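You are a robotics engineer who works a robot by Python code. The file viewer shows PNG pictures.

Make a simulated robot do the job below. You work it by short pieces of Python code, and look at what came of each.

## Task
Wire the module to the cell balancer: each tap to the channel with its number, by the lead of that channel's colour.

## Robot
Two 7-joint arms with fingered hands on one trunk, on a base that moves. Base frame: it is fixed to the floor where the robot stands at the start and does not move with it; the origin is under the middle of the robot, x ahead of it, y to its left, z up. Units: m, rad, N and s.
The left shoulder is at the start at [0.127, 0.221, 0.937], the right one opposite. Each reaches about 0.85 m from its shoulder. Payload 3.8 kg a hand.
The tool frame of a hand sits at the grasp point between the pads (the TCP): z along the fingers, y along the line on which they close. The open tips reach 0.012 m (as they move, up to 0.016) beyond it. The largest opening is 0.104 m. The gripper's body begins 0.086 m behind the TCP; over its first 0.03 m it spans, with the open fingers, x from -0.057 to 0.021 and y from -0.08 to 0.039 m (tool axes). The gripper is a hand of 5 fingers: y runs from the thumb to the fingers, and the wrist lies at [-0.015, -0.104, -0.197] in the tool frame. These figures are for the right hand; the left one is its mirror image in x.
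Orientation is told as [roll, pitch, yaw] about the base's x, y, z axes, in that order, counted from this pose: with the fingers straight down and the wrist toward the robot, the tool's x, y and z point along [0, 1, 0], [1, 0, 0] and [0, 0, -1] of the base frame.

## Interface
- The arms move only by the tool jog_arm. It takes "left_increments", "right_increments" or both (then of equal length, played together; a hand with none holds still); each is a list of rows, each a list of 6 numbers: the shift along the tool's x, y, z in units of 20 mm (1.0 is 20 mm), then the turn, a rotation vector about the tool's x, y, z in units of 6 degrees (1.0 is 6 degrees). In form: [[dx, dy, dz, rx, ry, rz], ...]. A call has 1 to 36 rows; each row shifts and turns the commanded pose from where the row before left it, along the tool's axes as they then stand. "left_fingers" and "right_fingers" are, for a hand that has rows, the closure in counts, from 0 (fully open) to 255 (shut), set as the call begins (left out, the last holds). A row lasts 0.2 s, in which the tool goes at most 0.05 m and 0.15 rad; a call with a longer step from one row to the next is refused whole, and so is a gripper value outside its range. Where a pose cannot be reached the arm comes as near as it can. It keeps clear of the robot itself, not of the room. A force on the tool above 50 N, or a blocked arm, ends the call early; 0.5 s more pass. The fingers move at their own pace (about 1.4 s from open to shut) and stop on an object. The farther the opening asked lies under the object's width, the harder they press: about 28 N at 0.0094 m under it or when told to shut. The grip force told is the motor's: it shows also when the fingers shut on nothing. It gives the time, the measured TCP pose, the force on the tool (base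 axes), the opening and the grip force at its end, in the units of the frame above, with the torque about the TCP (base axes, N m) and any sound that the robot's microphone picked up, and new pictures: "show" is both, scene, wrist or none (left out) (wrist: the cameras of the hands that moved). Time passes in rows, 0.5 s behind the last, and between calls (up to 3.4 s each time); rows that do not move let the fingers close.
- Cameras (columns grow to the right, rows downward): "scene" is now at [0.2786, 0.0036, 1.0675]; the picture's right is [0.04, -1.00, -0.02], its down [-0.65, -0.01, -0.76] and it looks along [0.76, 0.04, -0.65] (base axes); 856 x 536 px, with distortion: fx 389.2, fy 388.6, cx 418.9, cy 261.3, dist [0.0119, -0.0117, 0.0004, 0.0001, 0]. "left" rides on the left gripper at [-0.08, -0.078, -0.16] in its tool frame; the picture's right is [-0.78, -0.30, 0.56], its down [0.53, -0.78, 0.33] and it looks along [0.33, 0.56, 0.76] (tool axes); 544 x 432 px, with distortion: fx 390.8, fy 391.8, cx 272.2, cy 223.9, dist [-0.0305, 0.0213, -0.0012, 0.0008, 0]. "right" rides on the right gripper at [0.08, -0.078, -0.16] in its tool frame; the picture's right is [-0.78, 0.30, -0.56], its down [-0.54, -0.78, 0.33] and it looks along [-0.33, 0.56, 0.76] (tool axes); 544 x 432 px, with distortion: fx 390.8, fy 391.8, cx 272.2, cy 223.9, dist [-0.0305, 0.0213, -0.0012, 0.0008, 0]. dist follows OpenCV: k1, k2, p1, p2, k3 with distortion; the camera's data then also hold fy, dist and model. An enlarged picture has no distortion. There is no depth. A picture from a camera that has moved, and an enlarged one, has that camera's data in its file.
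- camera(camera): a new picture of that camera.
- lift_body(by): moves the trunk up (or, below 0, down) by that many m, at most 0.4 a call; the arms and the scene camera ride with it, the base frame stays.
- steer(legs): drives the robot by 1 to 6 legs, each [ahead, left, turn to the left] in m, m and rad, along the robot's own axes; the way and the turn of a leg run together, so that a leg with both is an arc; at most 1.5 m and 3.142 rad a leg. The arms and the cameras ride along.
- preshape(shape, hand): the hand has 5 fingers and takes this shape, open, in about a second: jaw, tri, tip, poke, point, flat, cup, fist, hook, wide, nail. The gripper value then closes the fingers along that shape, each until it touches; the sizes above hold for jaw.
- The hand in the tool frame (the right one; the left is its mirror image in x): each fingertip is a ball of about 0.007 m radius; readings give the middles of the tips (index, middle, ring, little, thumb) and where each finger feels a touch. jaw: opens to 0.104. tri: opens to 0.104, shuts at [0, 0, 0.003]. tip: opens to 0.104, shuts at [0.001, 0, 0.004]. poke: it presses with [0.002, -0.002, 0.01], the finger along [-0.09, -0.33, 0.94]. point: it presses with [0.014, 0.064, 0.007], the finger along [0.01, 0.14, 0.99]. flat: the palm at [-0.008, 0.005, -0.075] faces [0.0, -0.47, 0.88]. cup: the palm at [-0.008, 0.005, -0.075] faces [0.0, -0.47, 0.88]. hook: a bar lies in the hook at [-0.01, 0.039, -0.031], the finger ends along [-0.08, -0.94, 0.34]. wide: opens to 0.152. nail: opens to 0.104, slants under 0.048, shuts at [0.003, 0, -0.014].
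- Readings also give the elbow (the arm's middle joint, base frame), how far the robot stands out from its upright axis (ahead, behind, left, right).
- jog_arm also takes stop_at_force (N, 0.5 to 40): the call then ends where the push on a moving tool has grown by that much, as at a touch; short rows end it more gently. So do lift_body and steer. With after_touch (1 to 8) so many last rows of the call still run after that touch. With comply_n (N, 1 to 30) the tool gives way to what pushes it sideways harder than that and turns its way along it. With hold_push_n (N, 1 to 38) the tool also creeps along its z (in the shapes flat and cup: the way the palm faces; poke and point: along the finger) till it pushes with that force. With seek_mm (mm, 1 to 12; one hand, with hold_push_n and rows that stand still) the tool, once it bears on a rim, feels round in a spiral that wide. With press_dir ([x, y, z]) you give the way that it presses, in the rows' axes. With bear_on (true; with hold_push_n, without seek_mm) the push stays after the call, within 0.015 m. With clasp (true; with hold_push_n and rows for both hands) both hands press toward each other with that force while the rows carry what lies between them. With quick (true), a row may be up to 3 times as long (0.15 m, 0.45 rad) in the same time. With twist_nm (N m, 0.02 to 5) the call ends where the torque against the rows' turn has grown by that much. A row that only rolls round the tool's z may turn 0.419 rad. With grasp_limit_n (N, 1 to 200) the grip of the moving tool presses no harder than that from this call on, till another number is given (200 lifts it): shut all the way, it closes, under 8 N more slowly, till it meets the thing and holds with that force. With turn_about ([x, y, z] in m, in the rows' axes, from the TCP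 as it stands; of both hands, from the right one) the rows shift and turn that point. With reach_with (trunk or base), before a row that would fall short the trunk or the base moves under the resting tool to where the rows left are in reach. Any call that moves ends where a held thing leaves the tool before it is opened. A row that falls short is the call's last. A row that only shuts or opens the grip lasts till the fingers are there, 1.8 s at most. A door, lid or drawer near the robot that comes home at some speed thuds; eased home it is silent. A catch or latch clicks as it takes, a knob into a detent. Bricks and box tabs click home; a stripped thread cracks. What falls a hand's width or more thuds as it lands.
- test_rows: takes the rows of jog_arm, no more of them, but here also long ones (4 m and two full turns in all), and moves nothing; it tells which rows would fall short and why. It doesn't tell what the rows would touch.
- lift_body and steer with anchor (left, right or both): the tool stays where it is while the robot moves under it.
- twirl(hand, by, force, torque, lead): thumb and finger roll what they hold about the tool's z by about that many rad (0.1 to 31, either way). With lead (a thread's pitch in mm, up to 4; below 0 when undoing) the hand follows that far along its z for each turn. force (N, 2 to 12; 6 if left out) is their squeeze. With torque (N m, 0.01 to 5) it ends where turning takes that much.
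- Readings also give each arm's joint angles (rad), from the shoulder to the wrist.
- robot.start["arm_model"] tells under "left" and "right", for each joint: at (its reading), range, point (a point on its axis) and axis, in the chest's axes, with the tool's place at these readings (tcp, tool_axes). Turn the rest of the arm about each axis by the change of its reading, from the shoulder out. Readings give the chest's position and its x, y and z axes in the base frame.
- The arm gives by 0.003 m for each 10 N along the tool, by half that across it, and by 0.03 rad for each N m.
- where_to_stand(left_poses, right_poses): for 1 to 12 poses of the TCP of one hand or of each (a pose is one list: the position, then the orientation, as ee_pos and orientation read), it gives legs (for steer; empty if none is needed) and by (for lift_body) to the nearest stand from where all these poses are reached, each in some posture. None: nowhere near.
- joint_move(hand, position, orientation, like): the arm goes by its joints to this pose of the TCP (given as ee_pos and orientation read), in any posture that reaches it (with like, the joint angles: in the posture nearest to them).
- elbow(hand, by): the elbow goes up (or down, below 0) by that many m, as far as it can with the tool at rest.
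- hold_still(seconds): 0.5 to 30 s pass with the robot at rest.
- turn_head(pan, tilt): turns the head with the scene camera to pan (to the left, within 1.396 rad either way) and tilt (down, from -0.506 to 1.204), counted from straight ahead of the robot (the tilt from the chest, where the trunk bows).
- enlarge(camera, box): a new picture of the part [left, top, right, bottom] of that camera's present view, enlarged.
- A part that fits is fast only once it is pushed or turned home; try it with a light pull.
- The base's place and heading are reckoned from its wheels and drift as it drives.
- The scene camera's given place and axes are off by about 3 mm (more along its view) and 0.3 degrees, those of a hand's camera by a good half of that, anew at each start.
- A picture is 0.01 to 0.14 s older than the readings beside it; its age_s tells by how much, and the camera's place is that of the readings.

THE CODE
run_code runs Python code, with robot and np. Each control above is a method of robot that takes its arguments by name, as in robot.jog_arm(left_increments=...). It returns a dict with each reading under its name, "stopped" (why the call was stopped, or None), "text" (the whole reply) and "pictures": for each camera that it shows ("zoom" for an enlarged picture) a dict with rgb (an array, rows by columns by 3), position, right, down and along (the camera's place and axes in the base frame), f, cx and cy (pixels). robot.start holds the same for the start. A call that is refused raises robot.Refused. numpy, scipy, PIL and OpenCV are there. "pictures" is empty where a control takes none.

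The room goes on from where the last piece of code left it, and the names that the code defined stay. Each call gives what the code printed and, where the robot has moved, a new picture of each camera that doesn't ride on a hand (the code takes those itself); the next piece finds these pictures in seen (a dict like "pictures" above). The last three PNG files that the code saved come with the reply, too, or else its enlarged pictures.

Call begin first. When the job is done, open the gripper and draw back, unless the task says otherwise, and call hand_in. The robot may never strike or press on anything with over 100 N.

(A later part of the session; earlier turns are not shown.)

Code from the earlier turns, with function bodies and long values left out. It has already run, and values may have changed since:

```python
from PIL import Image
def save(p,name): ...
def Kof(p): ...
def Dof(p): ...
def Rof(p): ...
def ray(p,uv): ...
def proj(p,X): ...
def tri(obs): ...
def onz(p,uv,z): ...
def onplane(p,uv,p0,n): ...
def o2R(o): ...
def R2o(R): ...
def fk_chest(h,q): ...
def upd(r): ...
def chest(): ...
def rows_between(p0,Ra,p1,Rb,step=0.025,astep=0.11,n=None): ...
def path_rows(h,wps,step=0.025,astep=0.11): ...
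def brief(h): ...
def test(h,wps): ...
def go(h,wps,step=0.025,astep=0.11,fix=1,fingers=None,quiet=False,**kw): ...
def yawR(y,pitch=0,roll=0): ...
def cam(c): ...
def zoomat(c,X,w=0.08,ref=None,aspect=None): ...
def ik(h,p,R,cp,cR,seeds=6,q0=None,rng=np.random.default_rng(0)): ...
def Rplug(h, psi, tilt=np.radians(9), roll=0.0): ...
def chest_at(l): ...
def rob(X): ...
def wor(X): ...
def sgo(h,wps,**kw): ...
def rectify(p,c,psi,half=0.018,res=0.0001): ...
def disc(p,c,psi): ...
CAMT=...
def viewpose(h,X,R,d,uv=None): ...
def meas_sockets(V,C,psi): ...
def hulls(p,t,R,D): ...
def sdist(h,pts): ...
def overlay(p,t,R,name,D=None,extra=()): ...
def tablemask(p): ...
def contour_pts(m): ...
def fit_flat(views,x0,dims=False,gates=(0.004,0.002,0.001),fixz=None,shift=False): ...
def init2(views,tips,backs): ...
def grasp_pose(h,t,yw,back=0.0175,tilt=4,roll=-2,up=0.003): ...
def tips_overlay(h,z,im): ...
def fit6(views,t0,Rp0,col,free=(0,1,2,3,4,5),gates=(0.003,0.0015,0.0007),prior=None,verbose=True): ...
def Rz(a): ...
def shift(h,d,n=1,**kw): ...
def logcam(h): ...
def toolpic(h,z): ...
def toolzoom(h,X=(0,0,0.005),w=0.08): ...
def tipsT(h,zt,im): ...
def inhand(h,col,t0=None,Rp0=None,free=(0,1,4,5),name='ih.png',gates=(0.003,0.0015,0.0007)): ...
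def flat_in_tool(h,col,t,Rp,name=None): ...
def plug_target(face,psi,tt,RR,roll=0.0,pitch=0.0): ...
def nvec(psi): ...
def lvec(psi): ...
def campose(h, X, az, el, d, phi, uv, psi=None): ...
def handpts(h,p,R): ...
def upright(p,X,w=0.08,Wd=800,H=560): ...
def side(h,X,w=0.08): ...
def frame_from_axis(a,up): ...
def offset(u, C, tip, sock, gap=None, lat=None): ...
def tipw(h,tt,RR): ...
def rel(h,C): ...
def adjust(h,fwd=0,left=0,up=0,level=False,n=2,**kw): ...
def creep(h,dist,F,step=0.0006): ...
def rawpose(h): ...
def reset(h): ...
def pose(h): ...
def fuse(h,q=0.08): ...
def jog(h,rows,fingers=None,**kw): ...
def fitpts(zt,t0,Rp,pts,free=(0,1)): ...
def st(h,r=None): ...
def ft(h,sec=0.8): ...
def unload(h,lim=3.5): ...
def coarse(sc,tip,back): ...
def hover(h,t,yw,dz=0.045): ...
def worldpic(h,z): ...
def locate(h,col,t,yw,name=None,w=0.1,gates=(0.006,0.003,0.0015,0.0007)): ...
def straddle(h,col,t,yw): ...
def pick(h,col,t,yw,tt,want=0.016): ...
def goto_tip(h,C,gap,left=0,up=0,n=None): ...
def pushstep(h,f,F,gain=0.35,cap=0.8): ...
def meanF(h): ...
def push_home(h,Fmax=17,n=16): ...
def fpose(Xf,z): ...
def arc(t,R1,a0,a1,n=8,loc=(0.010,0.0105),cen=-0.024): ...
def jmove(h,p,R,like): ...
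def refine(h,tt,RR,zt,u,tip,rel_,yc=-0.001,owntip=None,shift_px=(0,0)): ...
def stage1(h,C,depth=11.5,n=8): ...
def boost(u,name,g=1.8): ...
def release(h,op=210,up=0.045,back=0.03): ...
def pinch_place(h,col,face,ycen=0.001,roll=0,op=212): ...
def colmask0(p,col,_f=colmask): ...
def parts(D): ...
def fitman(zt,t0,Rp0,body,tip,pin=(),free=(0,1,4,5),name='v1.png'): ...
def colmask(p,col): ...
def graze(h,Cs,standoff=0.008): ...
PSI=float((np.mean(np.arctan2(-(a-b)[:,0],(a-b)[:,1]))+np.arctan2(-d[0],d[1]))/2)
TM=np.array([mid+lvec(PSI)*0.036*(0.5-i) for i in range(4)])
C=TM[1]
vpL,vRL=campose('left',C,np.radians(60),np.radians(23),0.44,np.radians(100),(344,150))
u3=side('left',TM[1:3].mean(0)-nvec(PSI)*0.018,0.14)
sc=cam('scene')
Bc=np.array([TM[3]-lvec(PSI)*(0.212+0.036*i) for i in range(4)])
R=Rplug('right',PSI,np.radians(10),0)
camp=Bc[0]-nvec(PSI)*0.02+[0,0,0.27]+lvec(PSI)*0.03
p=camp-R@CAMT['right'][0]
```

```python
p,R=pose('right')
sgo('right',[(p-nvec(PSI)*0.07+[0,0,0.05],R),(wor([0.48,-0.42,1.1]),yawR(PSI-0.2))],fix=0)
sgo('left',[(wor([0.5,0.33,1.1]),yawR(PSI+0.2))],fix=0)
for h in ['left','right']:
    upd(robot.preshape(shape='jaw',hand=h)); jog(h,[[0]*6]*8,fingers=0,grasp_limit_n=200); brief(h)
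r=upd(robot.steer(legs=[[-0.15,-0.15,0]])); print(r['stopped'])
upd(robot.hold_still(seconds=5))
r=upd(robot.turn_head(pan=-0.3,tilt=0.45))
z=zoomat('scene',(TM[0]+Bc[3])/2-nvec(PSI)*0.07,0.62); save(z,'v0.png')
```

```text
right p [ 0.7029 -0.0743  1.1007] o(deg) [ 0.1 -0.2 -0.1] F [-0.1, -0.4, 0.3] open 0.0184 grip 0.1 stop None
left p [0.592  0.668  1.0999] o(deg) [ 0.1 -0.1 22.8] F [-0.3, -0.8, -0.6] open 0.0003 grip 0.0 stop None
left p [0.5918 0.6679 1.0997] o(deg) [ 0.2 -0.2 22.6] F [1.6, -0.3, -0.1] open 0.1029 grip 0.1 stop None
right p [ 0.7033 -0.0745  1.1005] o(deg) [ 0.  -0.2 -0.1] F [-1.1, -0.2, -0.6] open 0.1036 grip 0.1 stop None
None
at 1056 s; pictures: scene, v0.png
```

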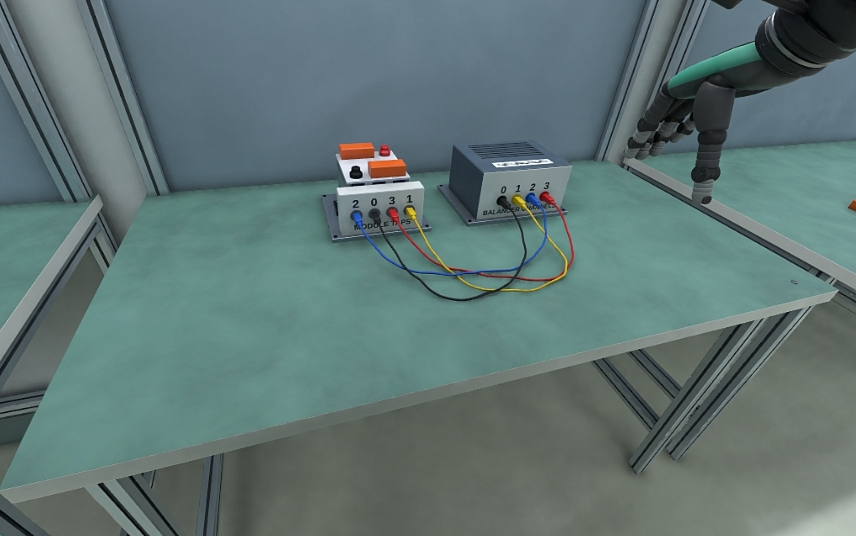

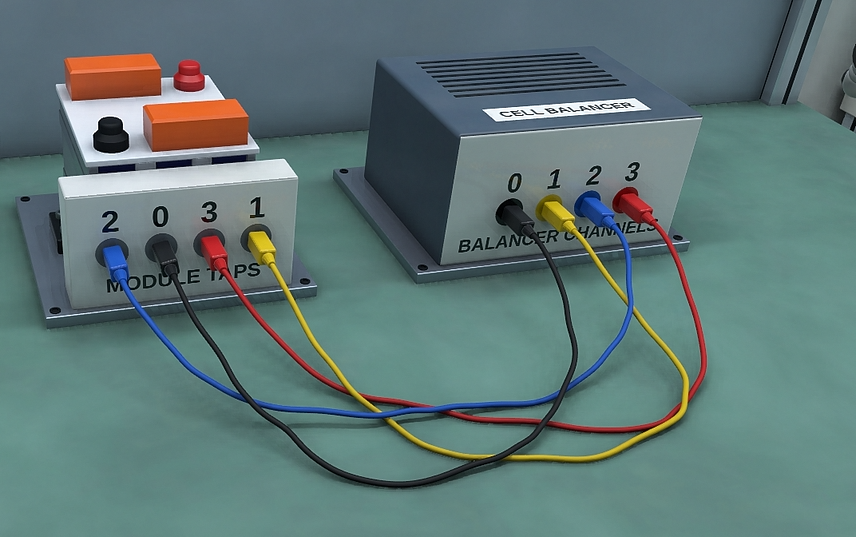

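Request:
hand_in()

```text
Handed in.
```

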